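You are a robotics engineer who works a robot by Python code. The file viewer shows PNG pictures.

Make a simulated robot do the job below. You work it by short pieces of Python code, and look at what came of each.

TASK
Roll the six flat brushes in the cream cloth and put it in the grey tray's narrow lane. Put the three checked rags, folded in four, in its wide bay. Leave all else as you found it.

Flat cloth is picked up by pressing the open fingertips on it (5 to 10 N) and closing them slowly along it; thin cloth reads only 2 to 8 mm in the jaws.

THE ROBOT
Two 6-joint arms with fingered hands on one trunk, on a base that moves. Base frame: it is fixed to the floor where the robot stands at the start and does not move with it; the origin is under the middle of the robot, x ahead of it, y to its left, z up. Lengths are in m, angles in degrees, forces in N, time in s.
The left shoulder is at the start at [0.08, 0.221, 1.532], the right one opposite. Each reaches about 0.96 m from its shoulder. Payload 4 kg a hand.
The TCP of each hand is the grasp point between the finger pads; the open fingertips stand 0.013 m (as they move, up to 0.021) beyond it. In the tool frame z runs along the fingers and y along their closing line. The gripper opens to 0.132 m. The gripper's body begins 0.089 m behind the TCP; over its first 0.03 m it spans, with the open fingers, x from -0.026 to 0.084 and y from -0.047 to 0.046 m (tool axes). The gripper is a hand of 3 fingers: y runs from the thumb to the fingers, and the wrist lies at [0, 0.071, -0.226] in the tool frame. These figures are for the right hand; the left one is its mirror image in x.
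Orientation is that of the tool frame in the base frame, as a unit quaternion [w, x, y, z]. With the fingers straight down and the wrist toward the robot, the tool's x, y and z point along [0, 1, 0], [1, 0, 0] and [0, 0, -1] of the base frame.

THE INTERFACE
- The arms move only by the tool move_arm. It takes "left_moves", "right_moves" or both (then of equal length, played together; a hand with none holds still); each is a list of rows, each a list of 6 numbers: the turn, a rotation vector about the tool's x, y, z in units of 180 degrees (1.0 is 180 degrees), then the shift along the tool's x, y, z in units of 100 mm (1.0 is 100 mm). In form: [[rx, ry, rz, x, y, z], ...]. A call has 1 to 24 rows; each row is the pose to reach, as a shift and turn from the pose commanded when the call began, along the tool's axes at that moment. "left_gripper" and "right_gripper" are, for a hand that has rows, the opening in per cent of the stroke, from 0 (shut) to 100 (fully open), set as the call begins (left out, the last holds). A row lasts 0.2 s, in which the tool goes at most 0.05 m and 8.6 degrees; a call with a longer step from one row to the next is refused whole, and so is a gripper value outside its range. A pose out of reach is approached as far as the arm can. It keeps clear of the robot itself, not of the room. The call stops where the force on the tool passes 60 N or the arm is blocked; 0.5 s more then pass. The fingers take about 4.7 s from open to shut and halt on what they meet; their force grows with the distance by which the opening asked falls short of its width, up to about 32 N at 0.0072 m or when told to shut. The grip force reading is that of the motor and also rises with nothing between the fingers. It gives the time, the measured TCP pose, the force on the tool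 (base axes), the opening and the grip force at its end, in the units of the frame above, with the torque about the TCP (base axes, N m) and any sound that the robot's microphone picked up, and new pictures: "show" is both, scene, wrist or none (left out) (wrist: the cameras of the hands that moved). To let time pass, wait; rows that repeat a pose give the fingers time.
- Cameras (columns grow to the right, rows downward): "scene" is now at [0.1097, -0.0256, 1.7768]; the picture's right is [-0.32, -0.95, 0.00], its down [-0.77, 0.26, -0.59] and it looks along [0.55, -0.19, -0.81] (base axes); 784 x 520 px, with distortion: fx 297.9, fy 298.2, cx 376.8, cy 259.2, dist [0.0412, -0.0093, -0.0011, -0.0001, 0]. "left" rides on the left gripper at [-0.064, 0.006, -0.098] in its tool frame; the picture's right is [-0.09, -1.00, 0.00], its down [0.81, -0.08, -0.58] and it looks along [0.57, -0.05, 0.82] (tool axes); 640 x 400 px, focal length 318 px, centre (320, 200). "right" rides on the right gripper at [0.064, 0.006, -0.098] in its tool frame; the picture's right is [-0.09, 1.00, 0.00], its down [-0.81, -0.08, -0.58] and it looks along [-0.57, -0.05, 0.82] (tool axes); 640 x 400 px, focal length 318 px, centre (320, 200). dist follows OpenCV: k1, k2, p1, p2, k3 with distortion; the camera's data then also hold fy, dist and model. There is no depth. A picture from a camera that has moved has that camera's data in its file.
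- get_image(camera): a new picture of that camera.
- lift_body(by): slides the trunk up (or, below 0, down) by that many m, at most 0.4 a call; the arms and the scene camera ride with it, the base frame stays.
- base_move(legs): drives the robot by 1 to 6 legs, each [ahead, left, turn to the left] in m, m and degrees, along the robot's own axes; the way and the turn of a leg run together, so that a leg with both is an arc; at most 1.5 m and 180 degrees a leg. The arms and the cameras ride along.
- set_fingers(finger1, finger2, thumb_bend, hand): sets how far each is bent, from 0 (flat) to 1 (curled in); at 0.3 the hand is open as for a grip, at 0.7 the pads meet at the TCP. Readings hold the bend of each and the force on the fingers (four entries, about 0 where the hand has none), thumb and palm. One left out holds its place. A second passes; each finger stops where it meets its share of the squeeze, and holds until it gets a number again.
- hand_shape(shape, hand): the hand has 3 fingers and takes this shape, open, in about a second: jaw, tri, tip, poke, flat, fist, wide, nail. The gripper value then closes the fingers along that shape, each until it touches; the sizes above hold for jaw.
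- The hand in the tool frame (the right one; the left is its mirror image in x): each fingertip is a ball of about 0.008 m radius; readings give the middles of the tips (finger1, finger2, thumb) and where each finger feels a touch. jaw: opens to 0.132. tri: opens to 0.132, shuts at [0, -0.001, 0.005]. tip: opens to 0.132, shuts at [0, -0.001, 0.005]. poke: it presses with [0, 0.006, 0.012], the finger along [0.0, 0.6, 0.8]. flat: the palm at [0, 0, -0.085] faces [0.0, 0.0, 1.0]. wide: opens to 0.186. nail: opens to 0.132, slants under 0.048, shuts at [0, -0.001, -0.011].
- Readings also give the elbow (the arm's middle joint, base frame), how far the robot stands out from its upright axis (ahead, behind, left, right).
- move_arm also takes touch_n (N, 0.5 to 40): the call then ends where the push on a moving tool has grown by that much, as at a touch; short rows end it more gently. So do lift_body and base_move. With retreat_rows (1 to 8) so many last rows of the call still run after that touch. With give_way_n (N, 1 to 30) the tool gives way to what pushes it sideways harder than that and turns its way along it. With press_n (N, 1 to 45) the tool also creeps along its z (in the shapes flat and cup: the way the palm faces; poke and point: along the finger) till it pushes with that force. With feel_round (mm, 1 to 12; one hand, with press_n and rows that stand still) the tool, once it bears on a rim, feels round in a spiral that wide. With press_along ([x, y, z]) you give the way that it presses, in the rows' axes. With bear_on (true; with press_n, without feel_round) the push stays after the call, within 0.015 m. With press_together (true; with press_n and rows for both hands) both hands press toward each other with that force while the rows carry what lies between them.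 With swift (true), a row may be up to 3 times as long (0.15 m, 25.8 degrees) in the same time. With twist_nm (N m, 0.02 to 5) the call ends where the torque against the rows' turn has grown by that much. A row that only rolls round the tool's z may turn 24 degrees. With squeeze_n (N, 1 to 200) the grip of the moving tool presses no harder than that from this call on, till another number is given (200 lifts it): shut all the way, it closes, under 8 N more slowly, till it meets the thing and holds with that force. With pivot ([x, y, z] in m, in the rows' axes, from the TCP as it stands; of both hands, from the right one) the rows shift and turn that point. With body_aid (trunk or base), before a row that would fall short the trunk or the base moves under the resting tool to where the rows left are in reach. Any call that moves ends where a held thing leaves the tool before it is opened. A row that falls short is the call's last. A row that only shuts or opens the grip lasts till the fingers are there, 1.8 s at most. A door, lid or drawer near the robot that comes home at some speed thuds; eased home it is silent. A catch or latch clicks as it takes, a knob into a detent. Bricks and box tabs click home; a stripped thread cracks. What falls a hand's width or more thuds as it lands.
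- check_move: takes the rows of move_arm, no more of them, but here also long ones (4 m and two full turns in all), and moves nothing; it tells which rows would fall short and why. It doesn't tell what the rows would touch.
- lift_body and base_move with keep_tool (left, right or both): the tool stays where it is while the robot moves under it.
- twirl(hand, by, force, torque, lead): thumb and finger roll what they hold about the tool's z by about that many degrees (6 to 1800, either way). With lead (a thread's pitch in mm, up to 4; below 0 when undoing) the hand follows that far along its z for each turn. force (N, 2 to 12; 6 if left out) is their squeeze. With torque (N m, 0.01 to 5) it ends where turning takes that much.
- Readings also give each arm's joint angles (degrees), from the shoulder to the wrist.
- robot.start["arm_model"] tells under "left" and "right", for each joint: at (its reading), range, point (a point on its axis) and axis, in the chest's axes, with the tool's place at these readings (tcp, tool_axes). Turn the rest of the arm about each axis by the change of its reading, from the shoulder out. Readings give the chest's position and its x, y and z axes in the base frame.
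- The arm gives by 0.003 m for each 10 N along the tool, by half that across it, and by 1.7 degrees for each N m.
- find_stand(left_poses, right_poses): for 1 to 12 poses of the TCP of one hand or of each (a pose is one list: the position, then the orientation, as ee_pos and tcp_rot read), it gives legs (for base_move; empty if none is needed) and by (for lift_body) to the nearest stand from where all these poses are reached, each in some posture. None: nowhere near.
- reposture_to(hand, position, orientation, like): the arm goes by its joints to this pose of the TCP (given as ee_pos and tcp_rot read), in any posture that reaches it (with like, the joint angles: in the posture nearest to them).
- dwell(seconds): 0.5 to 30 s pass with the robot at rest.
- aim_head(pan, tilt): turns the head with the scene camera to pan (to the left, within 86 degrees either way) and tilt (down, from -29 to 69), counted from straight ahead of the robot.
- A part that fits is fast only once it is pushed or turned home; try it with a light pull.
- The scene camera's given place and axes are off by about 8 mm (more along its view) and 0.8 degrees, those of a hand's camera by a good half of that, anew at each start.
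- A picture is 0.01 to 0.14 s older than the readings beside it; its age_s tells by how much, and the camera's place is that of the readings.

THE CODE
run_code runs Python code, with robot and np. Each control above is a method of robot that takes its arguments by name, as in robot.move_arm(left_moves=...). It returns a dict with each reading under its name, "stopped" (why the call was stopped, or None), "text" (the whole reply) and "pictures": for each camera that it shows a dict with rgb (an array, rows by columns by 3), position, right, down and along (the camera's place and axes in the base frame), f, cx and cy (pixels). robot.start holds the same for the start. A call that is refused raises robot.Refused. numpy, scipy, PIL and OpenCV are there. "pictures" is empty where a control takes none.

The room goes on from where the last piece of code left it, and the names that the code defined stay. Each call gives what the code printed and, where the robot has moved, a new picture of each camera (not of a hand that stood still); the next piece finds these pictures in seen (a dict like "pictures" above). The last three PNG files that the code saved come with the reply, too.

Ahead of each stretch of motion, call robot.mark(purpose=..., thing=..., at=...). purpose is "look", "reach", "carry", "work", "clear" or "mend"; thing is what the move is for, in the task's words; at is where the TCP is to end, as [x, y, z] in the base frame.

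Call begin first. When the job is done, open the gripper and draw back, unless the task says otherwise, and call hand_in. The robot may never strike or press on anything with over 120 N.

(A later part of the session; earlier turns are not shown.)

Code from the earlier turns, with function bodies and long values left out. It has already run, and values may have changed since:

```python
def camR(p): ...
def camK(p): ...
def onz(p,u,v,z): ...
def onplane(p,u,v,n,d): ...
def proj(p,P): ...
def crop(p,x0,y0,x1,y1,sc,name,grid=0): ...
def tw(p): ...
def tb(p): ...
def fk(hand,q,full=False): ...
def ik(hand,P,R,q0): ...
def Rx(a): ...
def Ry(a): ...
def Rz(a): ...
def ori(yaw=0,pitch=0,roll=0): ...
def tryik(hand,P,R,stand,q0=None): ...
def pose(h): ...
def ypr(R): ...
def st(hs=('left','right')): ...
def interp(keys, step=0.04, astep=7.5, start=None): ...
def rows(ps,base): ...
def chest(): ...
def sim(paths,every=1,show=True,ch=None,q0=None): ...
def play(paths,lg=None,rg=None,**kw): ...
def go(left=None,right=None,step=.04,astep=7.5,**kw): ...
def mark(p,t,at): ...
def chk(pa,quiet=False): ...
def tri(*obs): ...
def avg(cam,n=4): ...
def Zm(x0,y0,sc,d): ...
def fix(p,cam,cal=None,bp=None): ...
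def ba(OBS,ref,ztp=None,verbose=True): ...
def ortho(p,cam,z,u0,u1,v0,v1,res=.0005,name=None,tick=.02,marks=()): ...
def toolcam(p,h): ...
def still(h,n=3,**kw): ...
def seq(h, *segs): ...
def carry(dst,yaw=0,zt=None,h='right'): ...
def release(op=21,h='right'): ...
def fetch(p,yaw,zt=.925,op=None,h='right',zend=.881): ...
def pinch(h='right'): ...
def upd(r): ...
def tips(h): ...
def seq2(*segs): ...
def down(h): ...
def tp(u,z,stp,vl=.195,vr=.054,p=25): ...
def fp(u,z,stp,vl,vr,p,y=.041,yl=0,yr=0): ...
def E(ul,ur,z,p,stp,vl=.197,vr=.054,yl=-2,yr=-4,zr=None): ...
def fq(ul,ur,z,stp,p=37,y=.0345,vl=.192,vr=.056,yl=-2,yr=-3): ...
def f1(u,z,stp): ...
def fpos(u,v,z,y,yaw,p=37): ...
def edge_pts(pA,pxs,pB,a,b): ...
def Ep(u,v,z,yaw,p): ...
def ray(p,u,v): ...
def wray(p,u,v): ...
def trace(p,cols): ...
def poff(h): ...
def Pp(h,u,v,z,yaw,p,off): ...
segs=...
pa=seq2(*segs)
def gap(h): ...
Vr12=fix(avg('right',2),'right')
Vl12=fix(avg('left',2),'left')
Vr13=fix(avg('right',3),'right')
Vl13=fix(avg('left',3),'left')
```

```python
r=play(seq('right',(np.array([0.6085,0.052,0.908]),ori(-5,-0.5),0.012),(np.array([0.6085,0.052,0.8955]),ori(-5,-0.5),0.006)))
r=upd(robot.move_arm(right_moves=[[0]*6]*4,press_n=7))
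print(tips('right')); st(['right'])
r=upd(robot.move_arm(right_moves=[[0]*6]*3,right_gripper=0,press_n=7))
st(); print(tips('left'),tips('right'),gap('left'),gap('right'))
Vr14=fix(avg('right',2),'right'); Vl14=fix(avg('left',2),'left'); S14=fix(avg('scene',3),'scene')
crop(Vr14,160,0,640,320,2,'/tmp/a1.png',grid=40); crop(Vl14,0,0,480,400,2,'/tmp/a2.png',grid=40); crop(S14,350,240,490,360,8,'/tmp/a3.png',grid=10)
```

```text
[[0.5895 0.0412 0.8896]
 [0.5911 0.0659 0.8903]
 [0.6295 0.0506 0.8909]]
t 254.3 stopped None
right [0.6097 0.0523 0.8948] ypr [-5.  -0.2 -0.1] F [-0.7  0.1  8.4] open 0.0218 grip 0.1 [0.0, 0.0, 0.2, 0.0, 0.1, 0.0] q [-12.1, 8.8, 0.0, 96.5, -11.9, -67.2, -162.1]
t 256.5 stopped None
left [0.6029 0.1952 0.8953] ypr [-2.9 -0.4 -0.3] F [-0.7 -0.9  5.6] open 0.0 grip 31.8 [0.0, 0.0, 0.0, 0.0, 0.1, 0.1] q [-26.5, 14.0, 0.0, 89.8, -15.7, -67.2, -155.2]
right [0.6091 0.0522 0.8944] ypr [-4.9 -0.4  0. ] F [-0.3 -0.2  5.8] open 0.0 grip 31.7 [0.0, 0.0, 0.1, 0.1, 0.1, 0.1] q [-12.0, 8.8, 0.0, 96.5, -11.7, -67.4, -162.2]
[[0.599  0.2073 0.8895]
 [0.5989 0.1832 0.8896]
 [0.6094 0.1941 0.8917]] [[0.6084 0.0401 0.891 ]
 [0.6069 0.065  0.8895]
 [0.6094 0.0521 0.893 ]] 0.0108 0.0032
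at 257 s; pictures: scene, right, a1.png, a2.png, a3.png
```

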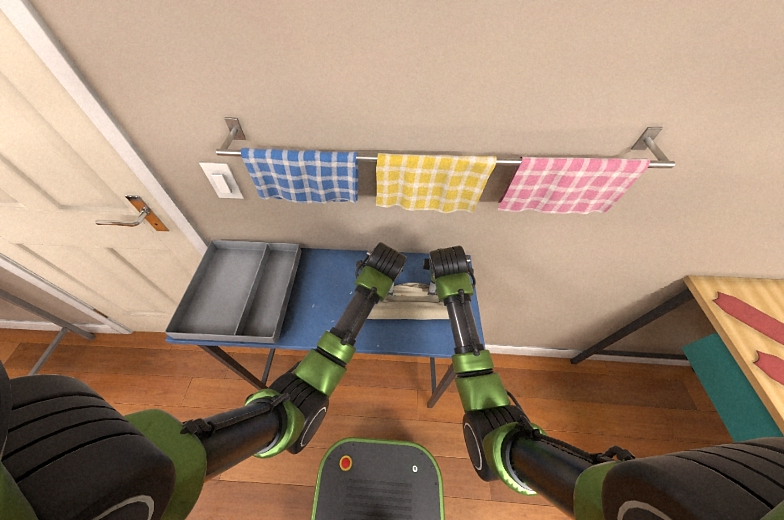

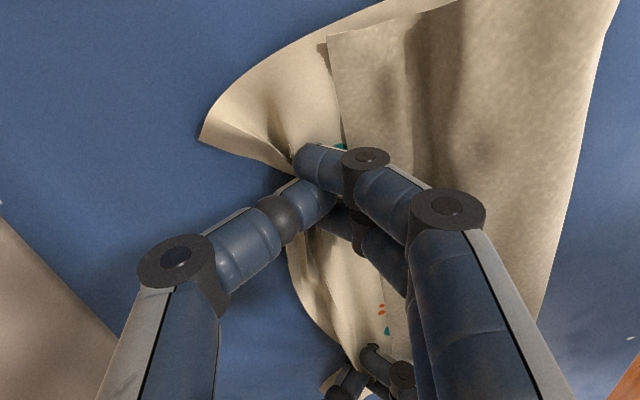

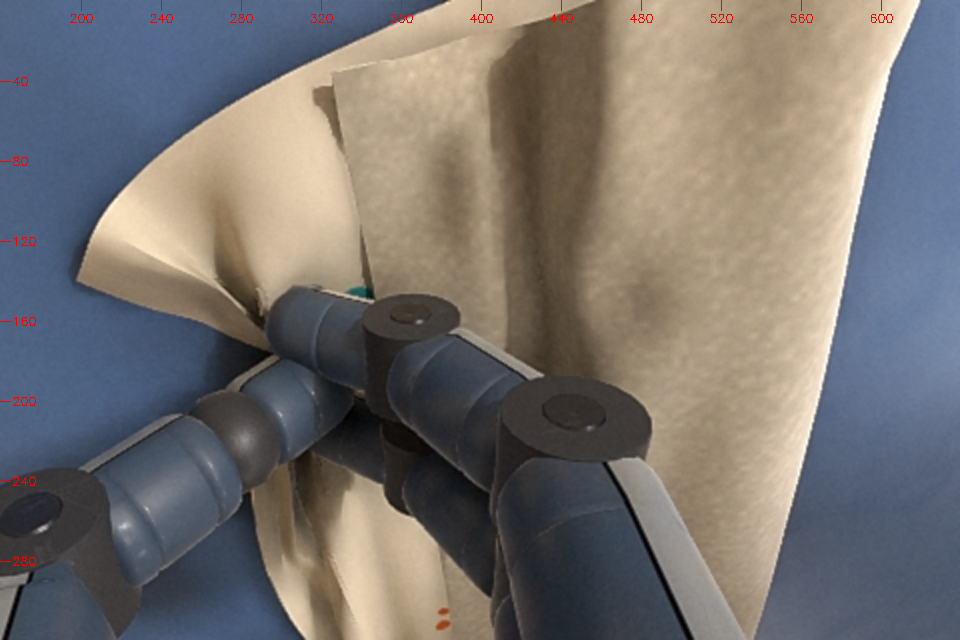

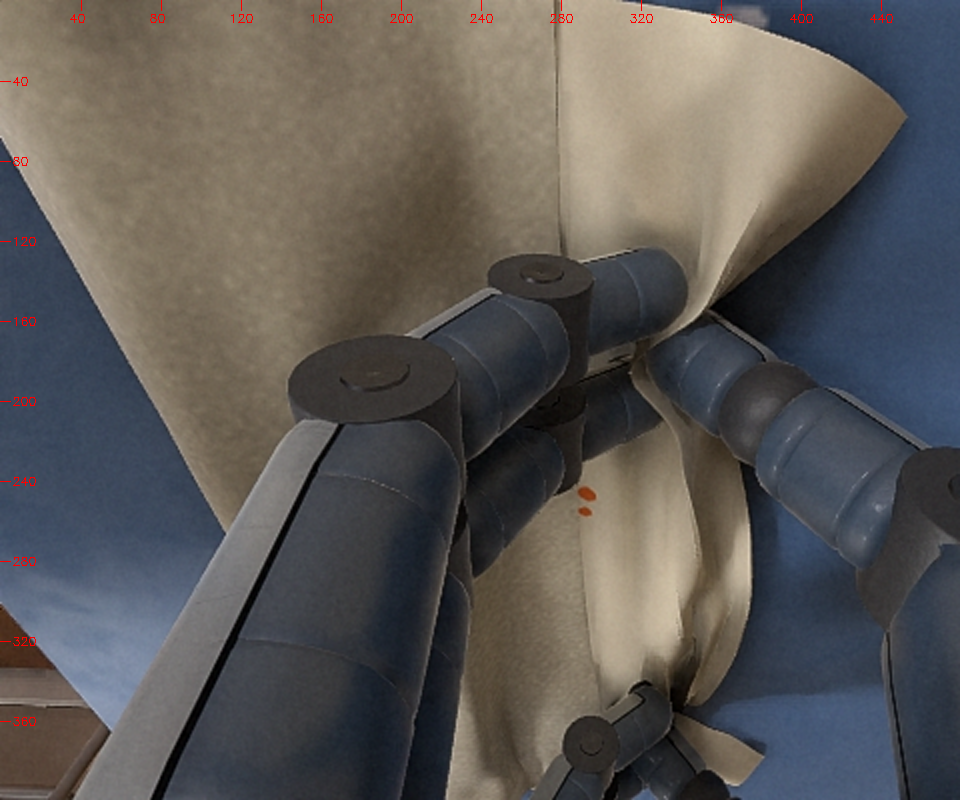

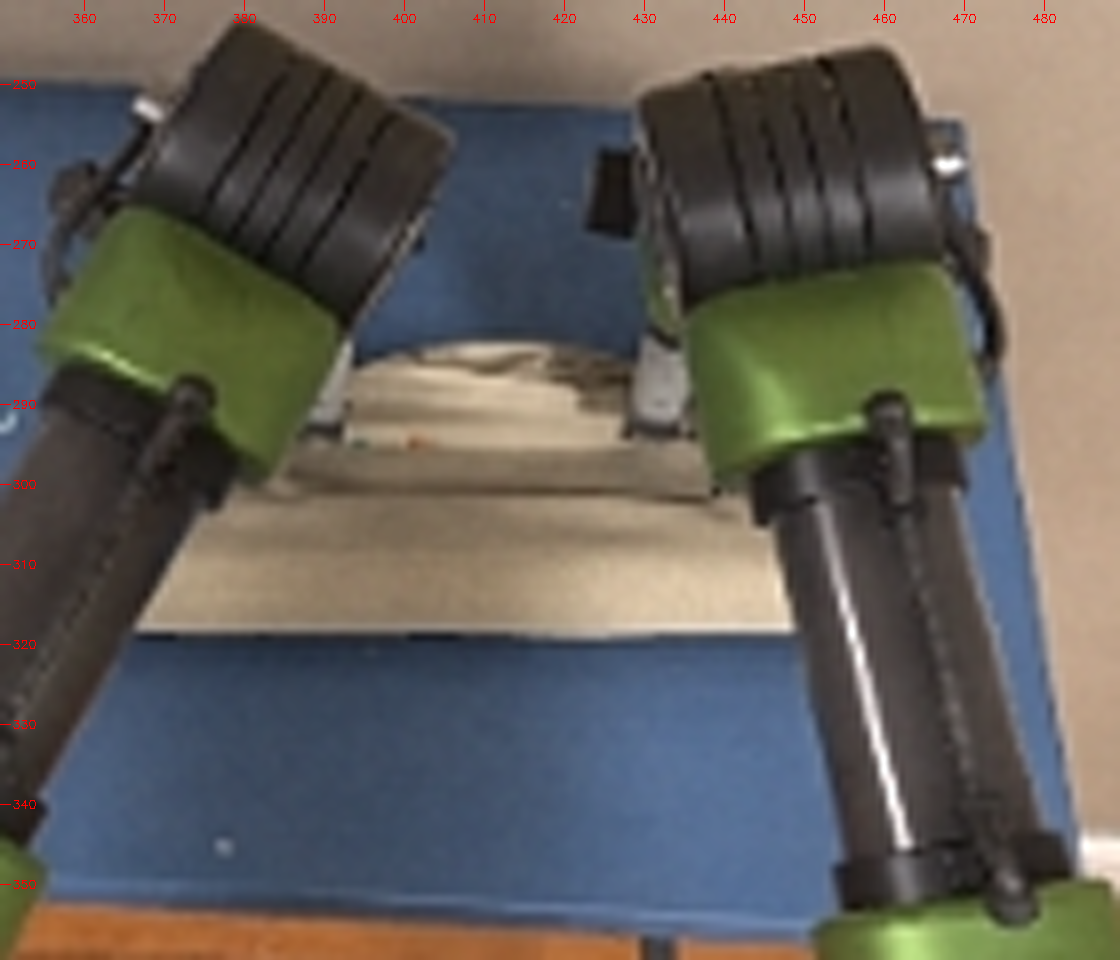

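```python
Pl,Rl=pose('left'); Pr,Rr=pose('right')
mark('work','cream cloth far flap over the brushes',Pl+np.array([-0.004,0,0.02]))
pa=seq2(((Pl+np.array([-0.004,0,0.020]),Rl),(Pr+np.array([-0.004,0,0.020]),Rr),0.007))
r=play(pa)
st(); print(gap('left'),gap('right'))
Vr15=fix(avg('right',3),'right'); Vl15=fix(avg('left',3),'left'); S15=fix(avg('scene',3),'scene')
crop(Vr15,160,0,640,400,2,'/tmp/a1.png',grid=40); crop(Vl15,0,0,480,400,2,'/tmp/a2.png',grid=40); crop(S15,350,240,490,360,8,'/tmp/a3.png',grid=10)
```

```text
t 258.0 stopped None
left [0.5981 0.1956 0.9119] ypr [-2.9 -0.5 -0.3] F [-0.1 -1.3 -1. ] open 0.0 grip 32.2 [0.1, 0.0, 0.0, 0.0, 0.0, 0.0] q [-26.8, 13.6, 0.0, 93.2, -15.6, -70.3, -155.8]
right [0.6045 0.0522 0.9108] ypr [-5.  -0.6 -0.1] F [ 0.   0.5 -0.7] open 0.0 grip 31.9 [0.1, 0.1, 0.0, 0.1, 0.0, 0.1] q [-12.2, 8.5, 0.0, 99.8, -11.6, -70.5, -162.7]
0.0108 0.0026
at 258 s; pictures: scene, right, left, a1.png, a2.png, a3.png
```

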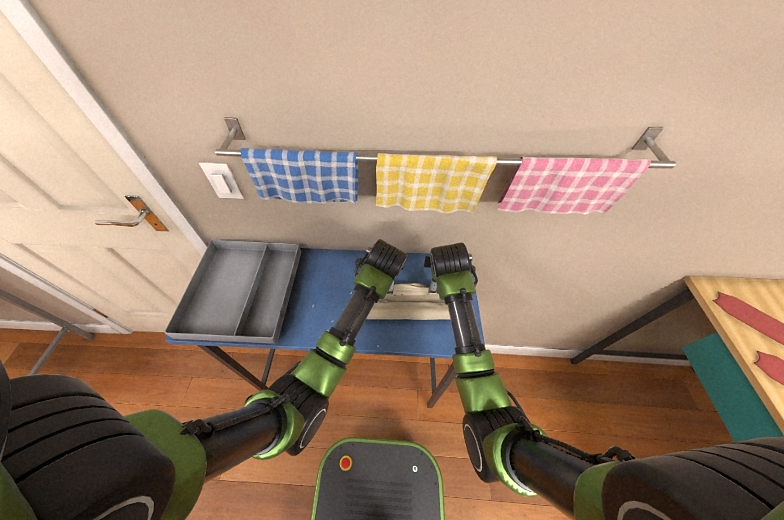

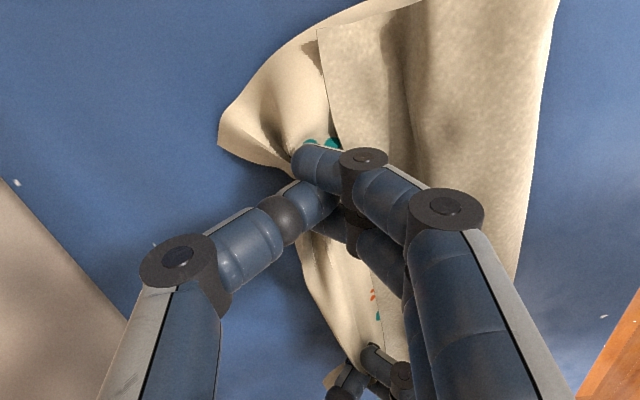

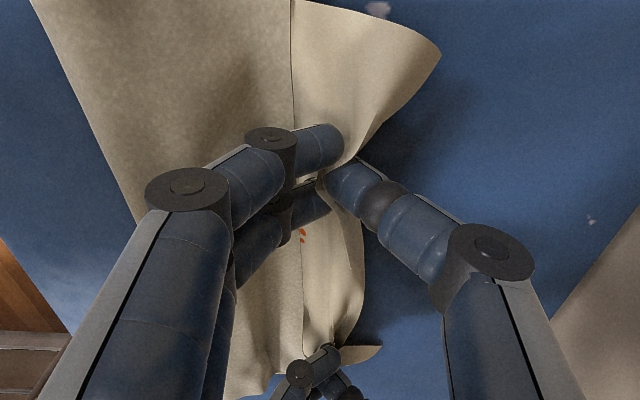

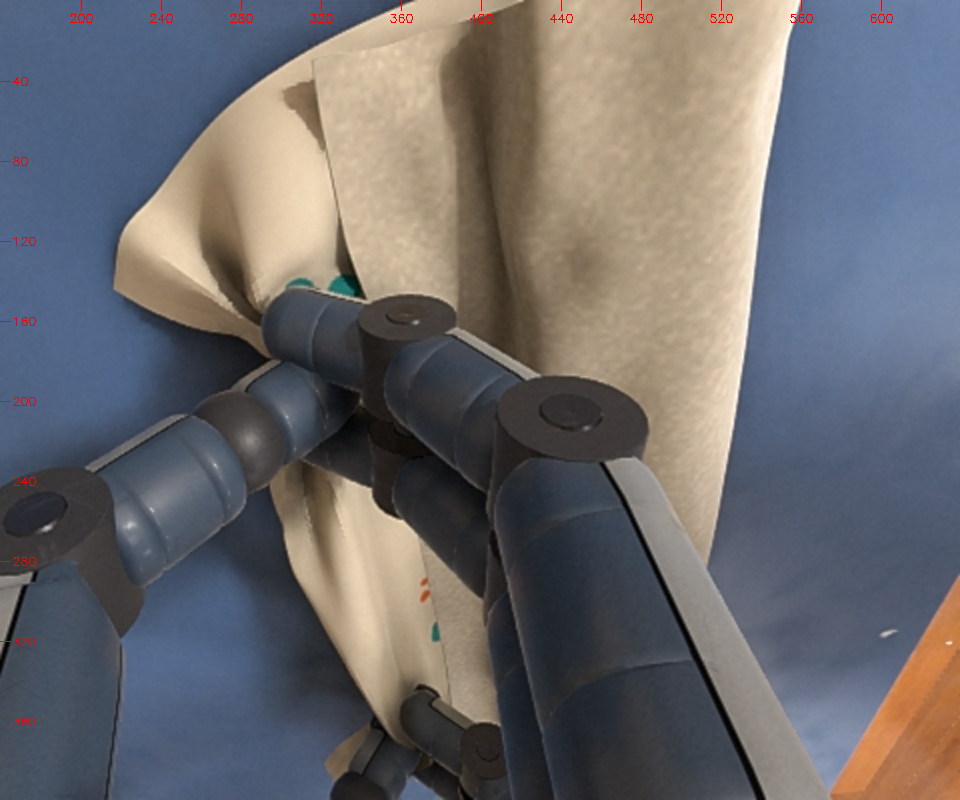

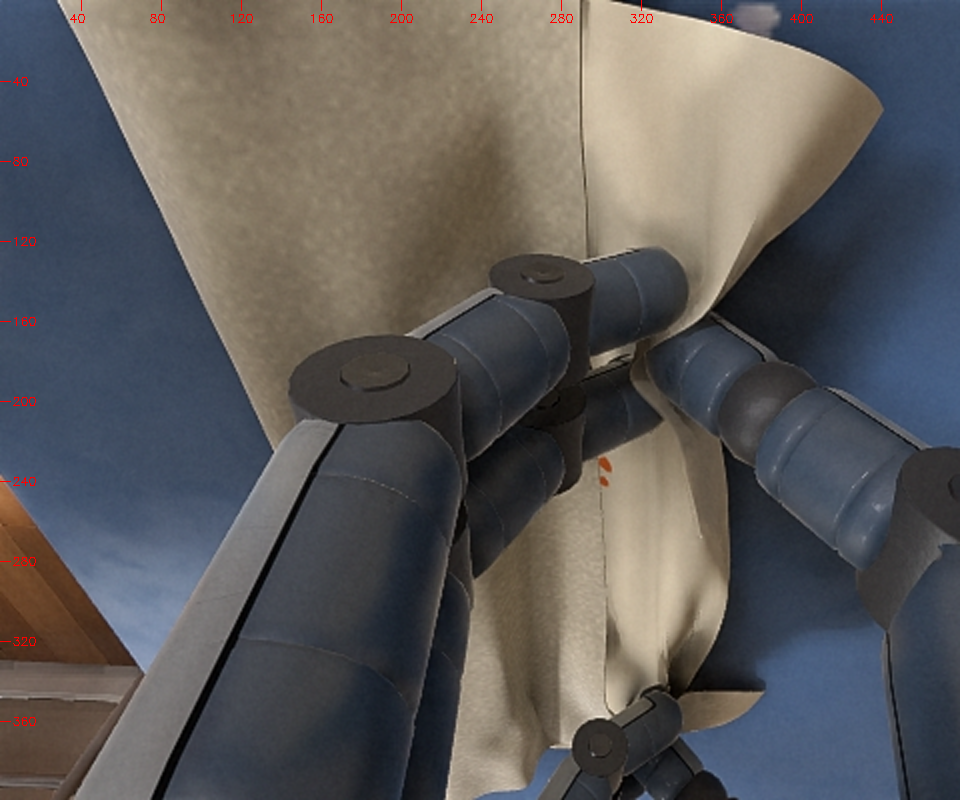

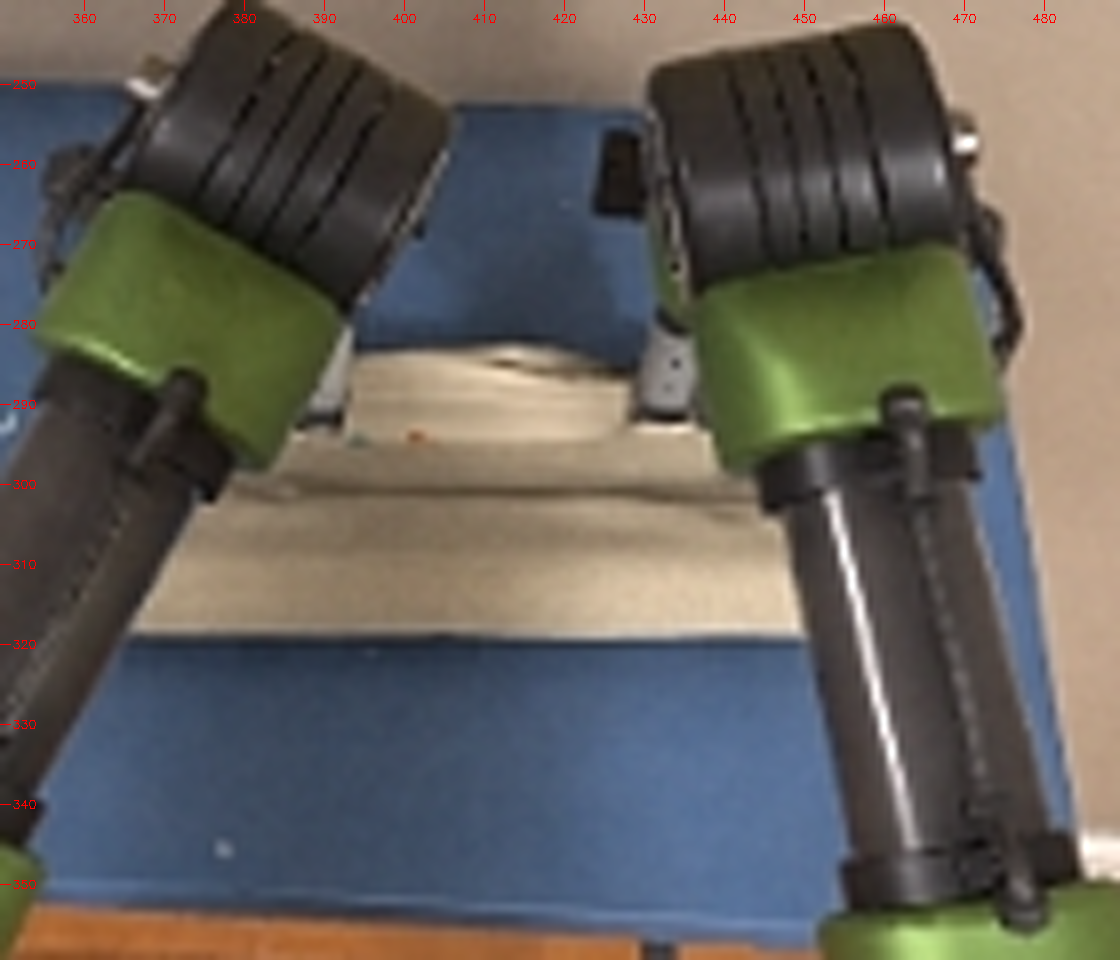

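```python
Rl=ori(-3,-0.5); Rr=ori(-5,-0.5)
Lk=[(0.590,0.927),(0.578,0.937),(0.564,0.942)]; Rk=[(0.596,0.926),(0.584,0.935),(0.570,0.940)]
pa=seq2(*[((np.array([a[0],0.1950,a[1]]),Rl),(np.array([b[0],0.0530,b[1]]),Rr),0.009) for a,b in zip(Lk,Rk)])
if chk(pa,True): r=play(pa)
st(); print(gap('left'),gap('right'))
Vr15=fix(avg('right',3),'right'); Vl15=fix(avg('left',3),'left'); S15=fix(avg('scene',3),'scene')
crop(Vr15,160,0,640,400,2,'/tmp/a1.png',grid=40); crop(Vl15,0,0,480,400,2,'/tmp/a2.png',grid=40); crop(S15,350,240,490,360,8,'/tmp/a3.png',grid=10)
```

```text
t 262.7 stopped None
left [0.5642 0.1951 0.9416] ypr [-3.4 -0.6  0.3] F [-0.1 -0.7 -0.5] open 0.0 grip 32.2 [0.0, 0.0, 0.0, 0.1, 0.0, 0.0] q [-29.0, 10.5, 0.0, 102.6, -16.4, -77.0, -156.2]
right [0.5706 0.0526 0.9403] ypr [-5.  -0.6 -0.1] F [-0.   0.1 -0.5] open 0.0 grip 32.0 [0.0, 0.1, 0.0, 0.1, 0.0, 0.0] q [-13.3, 4.9, 0.0, 109.5, -12.0, -76.5, -162.9]
0.0108 0.0049
at 263 s; pictures: scene, right, left, a1.png, a2.png, a3.png
```

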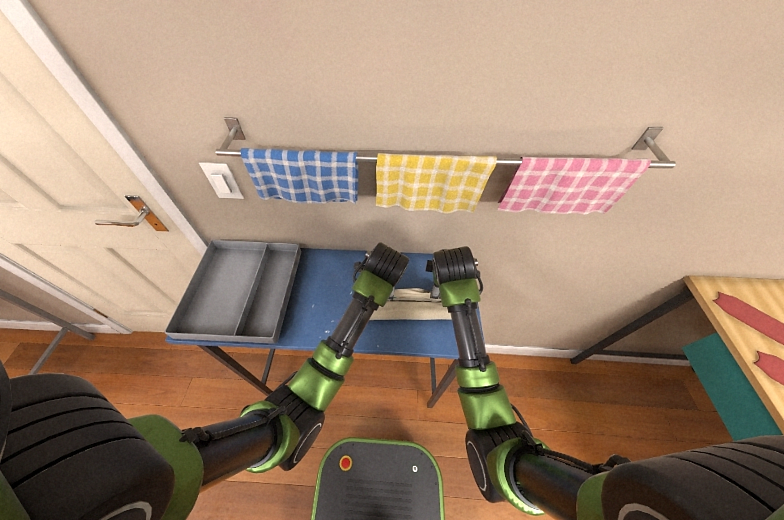

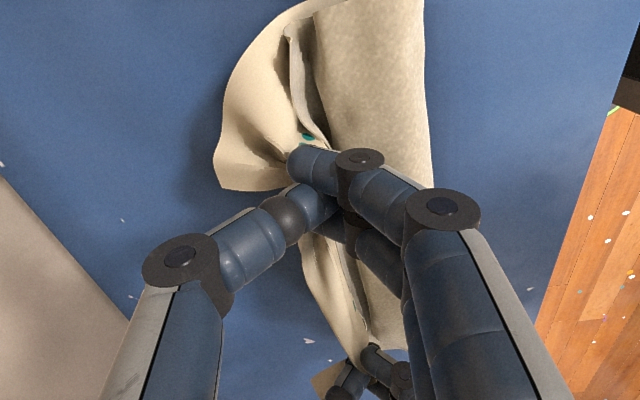

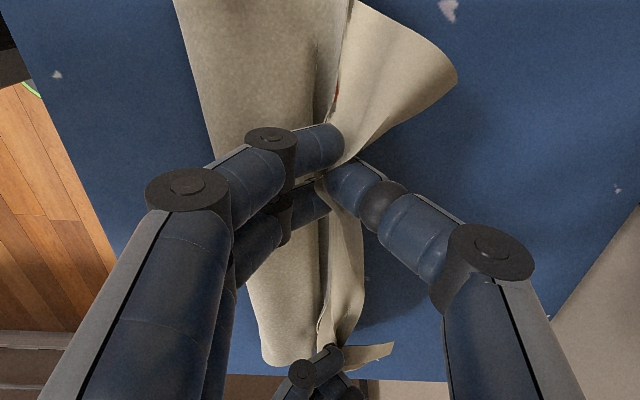

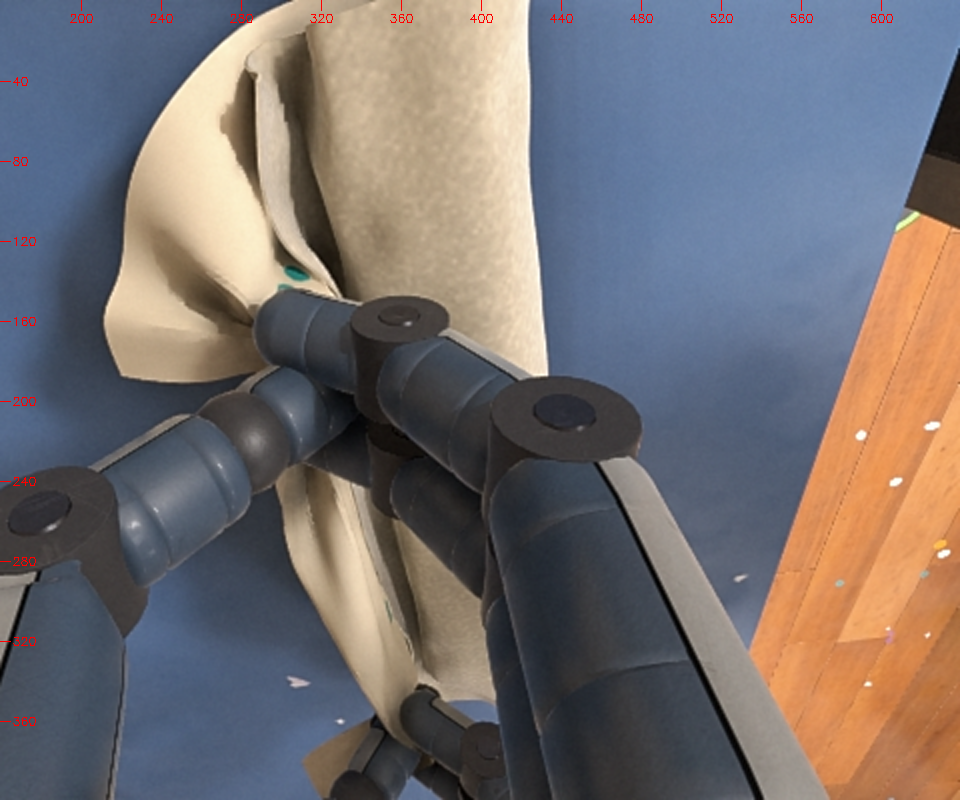

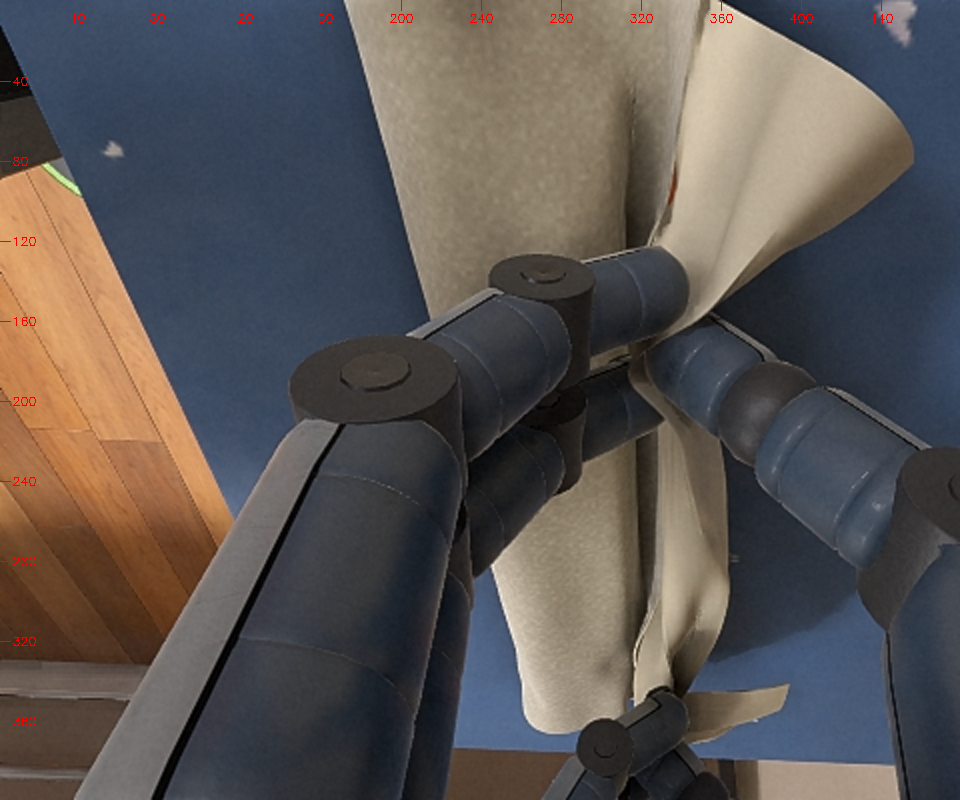

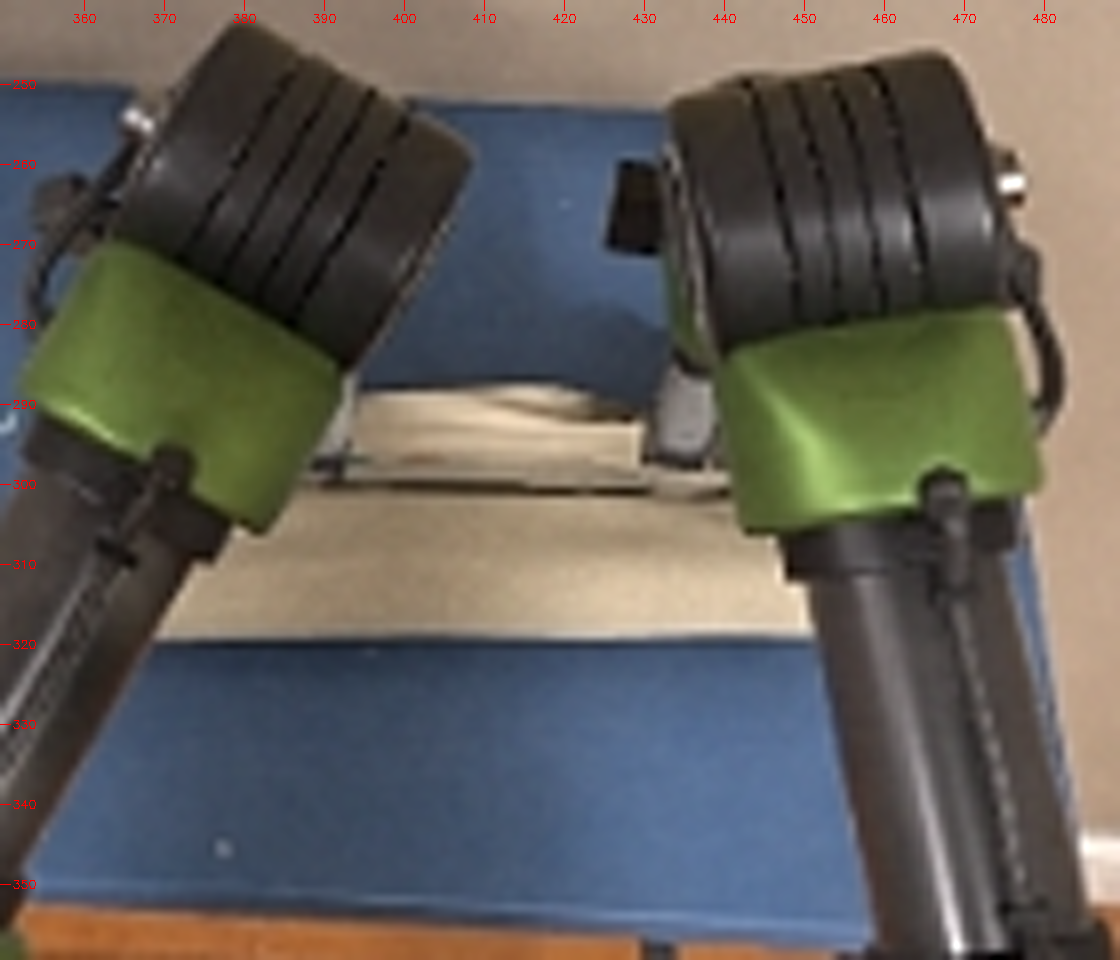

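```python
Lk=[(0.551,0.942),(0.538,0.937),(0.527,0.929),(0.520,0.924)]; Rk=[(0.557,0.940),(0.545,0.936),(0.534,0.929),(0.527,0.924)]
pa=seq2(*[((np.array([a[0],0.1950,a[1]]),Rl),(np.array([b[0],0.0530,b[1]]),Rr),0.009) for a,b in zip(Lk,Rk)])
if chk(pa,True): r=play(pa)
st(); print(gap('left'),gap('right'))
Vr16=fix(avg('right',3),'right'); Vl16=fix(avg('left',3),'left'); S16=fix(avg('scene',3),'scene')
crop(Vr16,100,0,580,400,2,'/tmp/a1.png',grid=40); crop(Vl16,60,0,540,400,2,'/tmp/a2.png',grid=40); crop(S16,350,250,490,370,8,'/tmp/a3.png',grid=10)
```

```text
t 267.6 stopped None
left [0.5206 0.1946 0.9244] ypr [-3.  -0.6 -0.3] F [ 0.1 -0.4 -0.4] open 0.0 grip 32.0 [0.0, 0.0, 0.0, 0.0, 0.0, 0.0] q [-31.9, 4.2, 0.0, 107.5, -18.2, -76.4, -152.5]
right [0.5273 0.0536 0.9243] ypr [-5.  -0.1  0.1] F [-0.7 -0.4  0. ] open 0.0 grip 23.9 [0.0, 0.0, 0.1, 0.1, 0.0, 0.0] q [-15.1, -2.3, 0.0, 114.6, -13.3, -74.6, -160.7]
0.0108 0.0052
at 268 s; pictures: scene, right, left, a1.png, a2.png, a3.png
```

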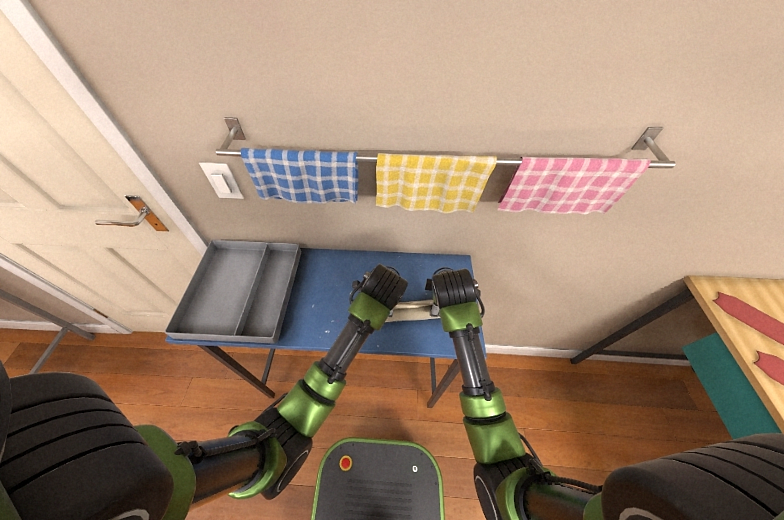

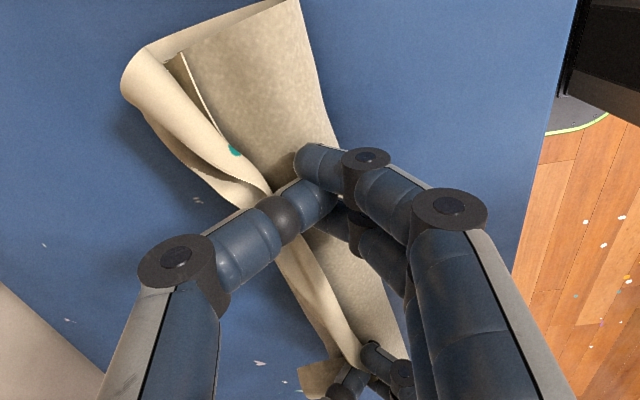

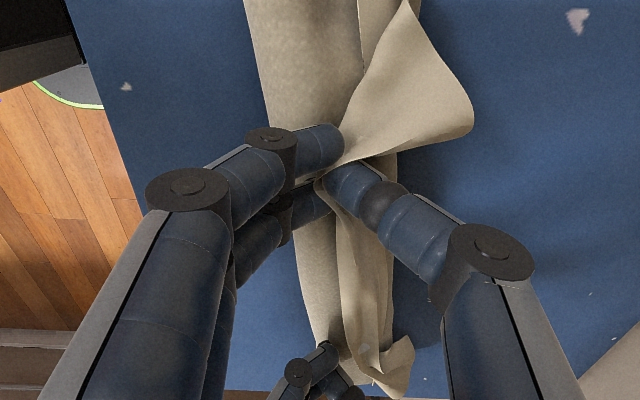

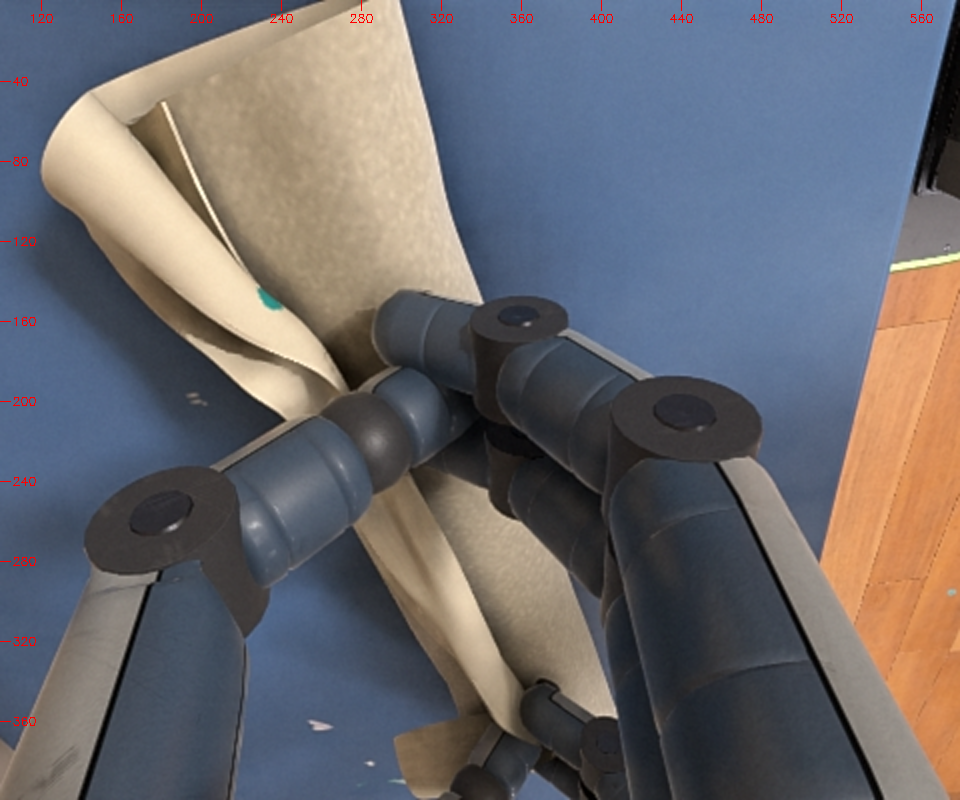

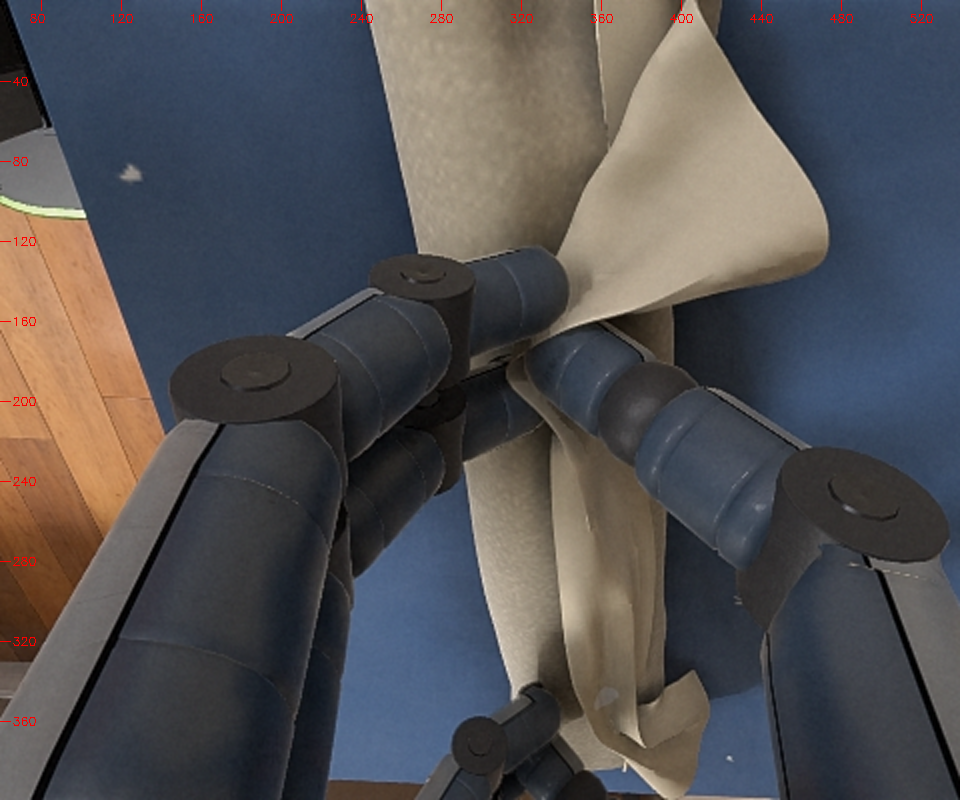

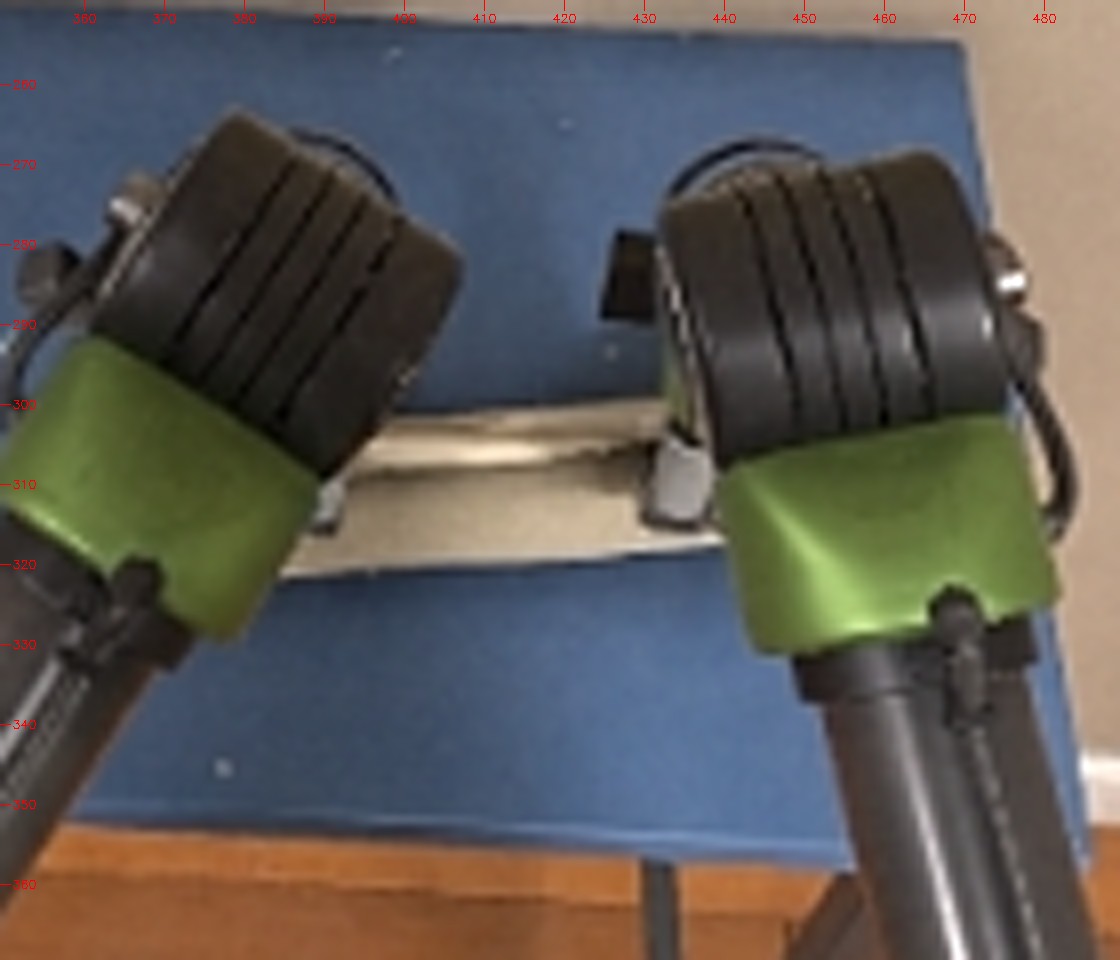

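```python
crop(Vr16,100,0,360,260,4,'/tmp/a1.png',grid=20); crop(Vl16,290,220,440,400,6,'/tmp/a2.png',grid=10); crop(Vr16,250,200,430,400,5,'/tmp/a3.png',grid=20)
print(tw(Vr16['position']),tw(Vl16['position']))
```

```text
[ 0.5158 -0.0169  1.0265] [0.5159 0.254  1.0258]
at 268 s; pictures: a1.png, a2.png, a3.png
```

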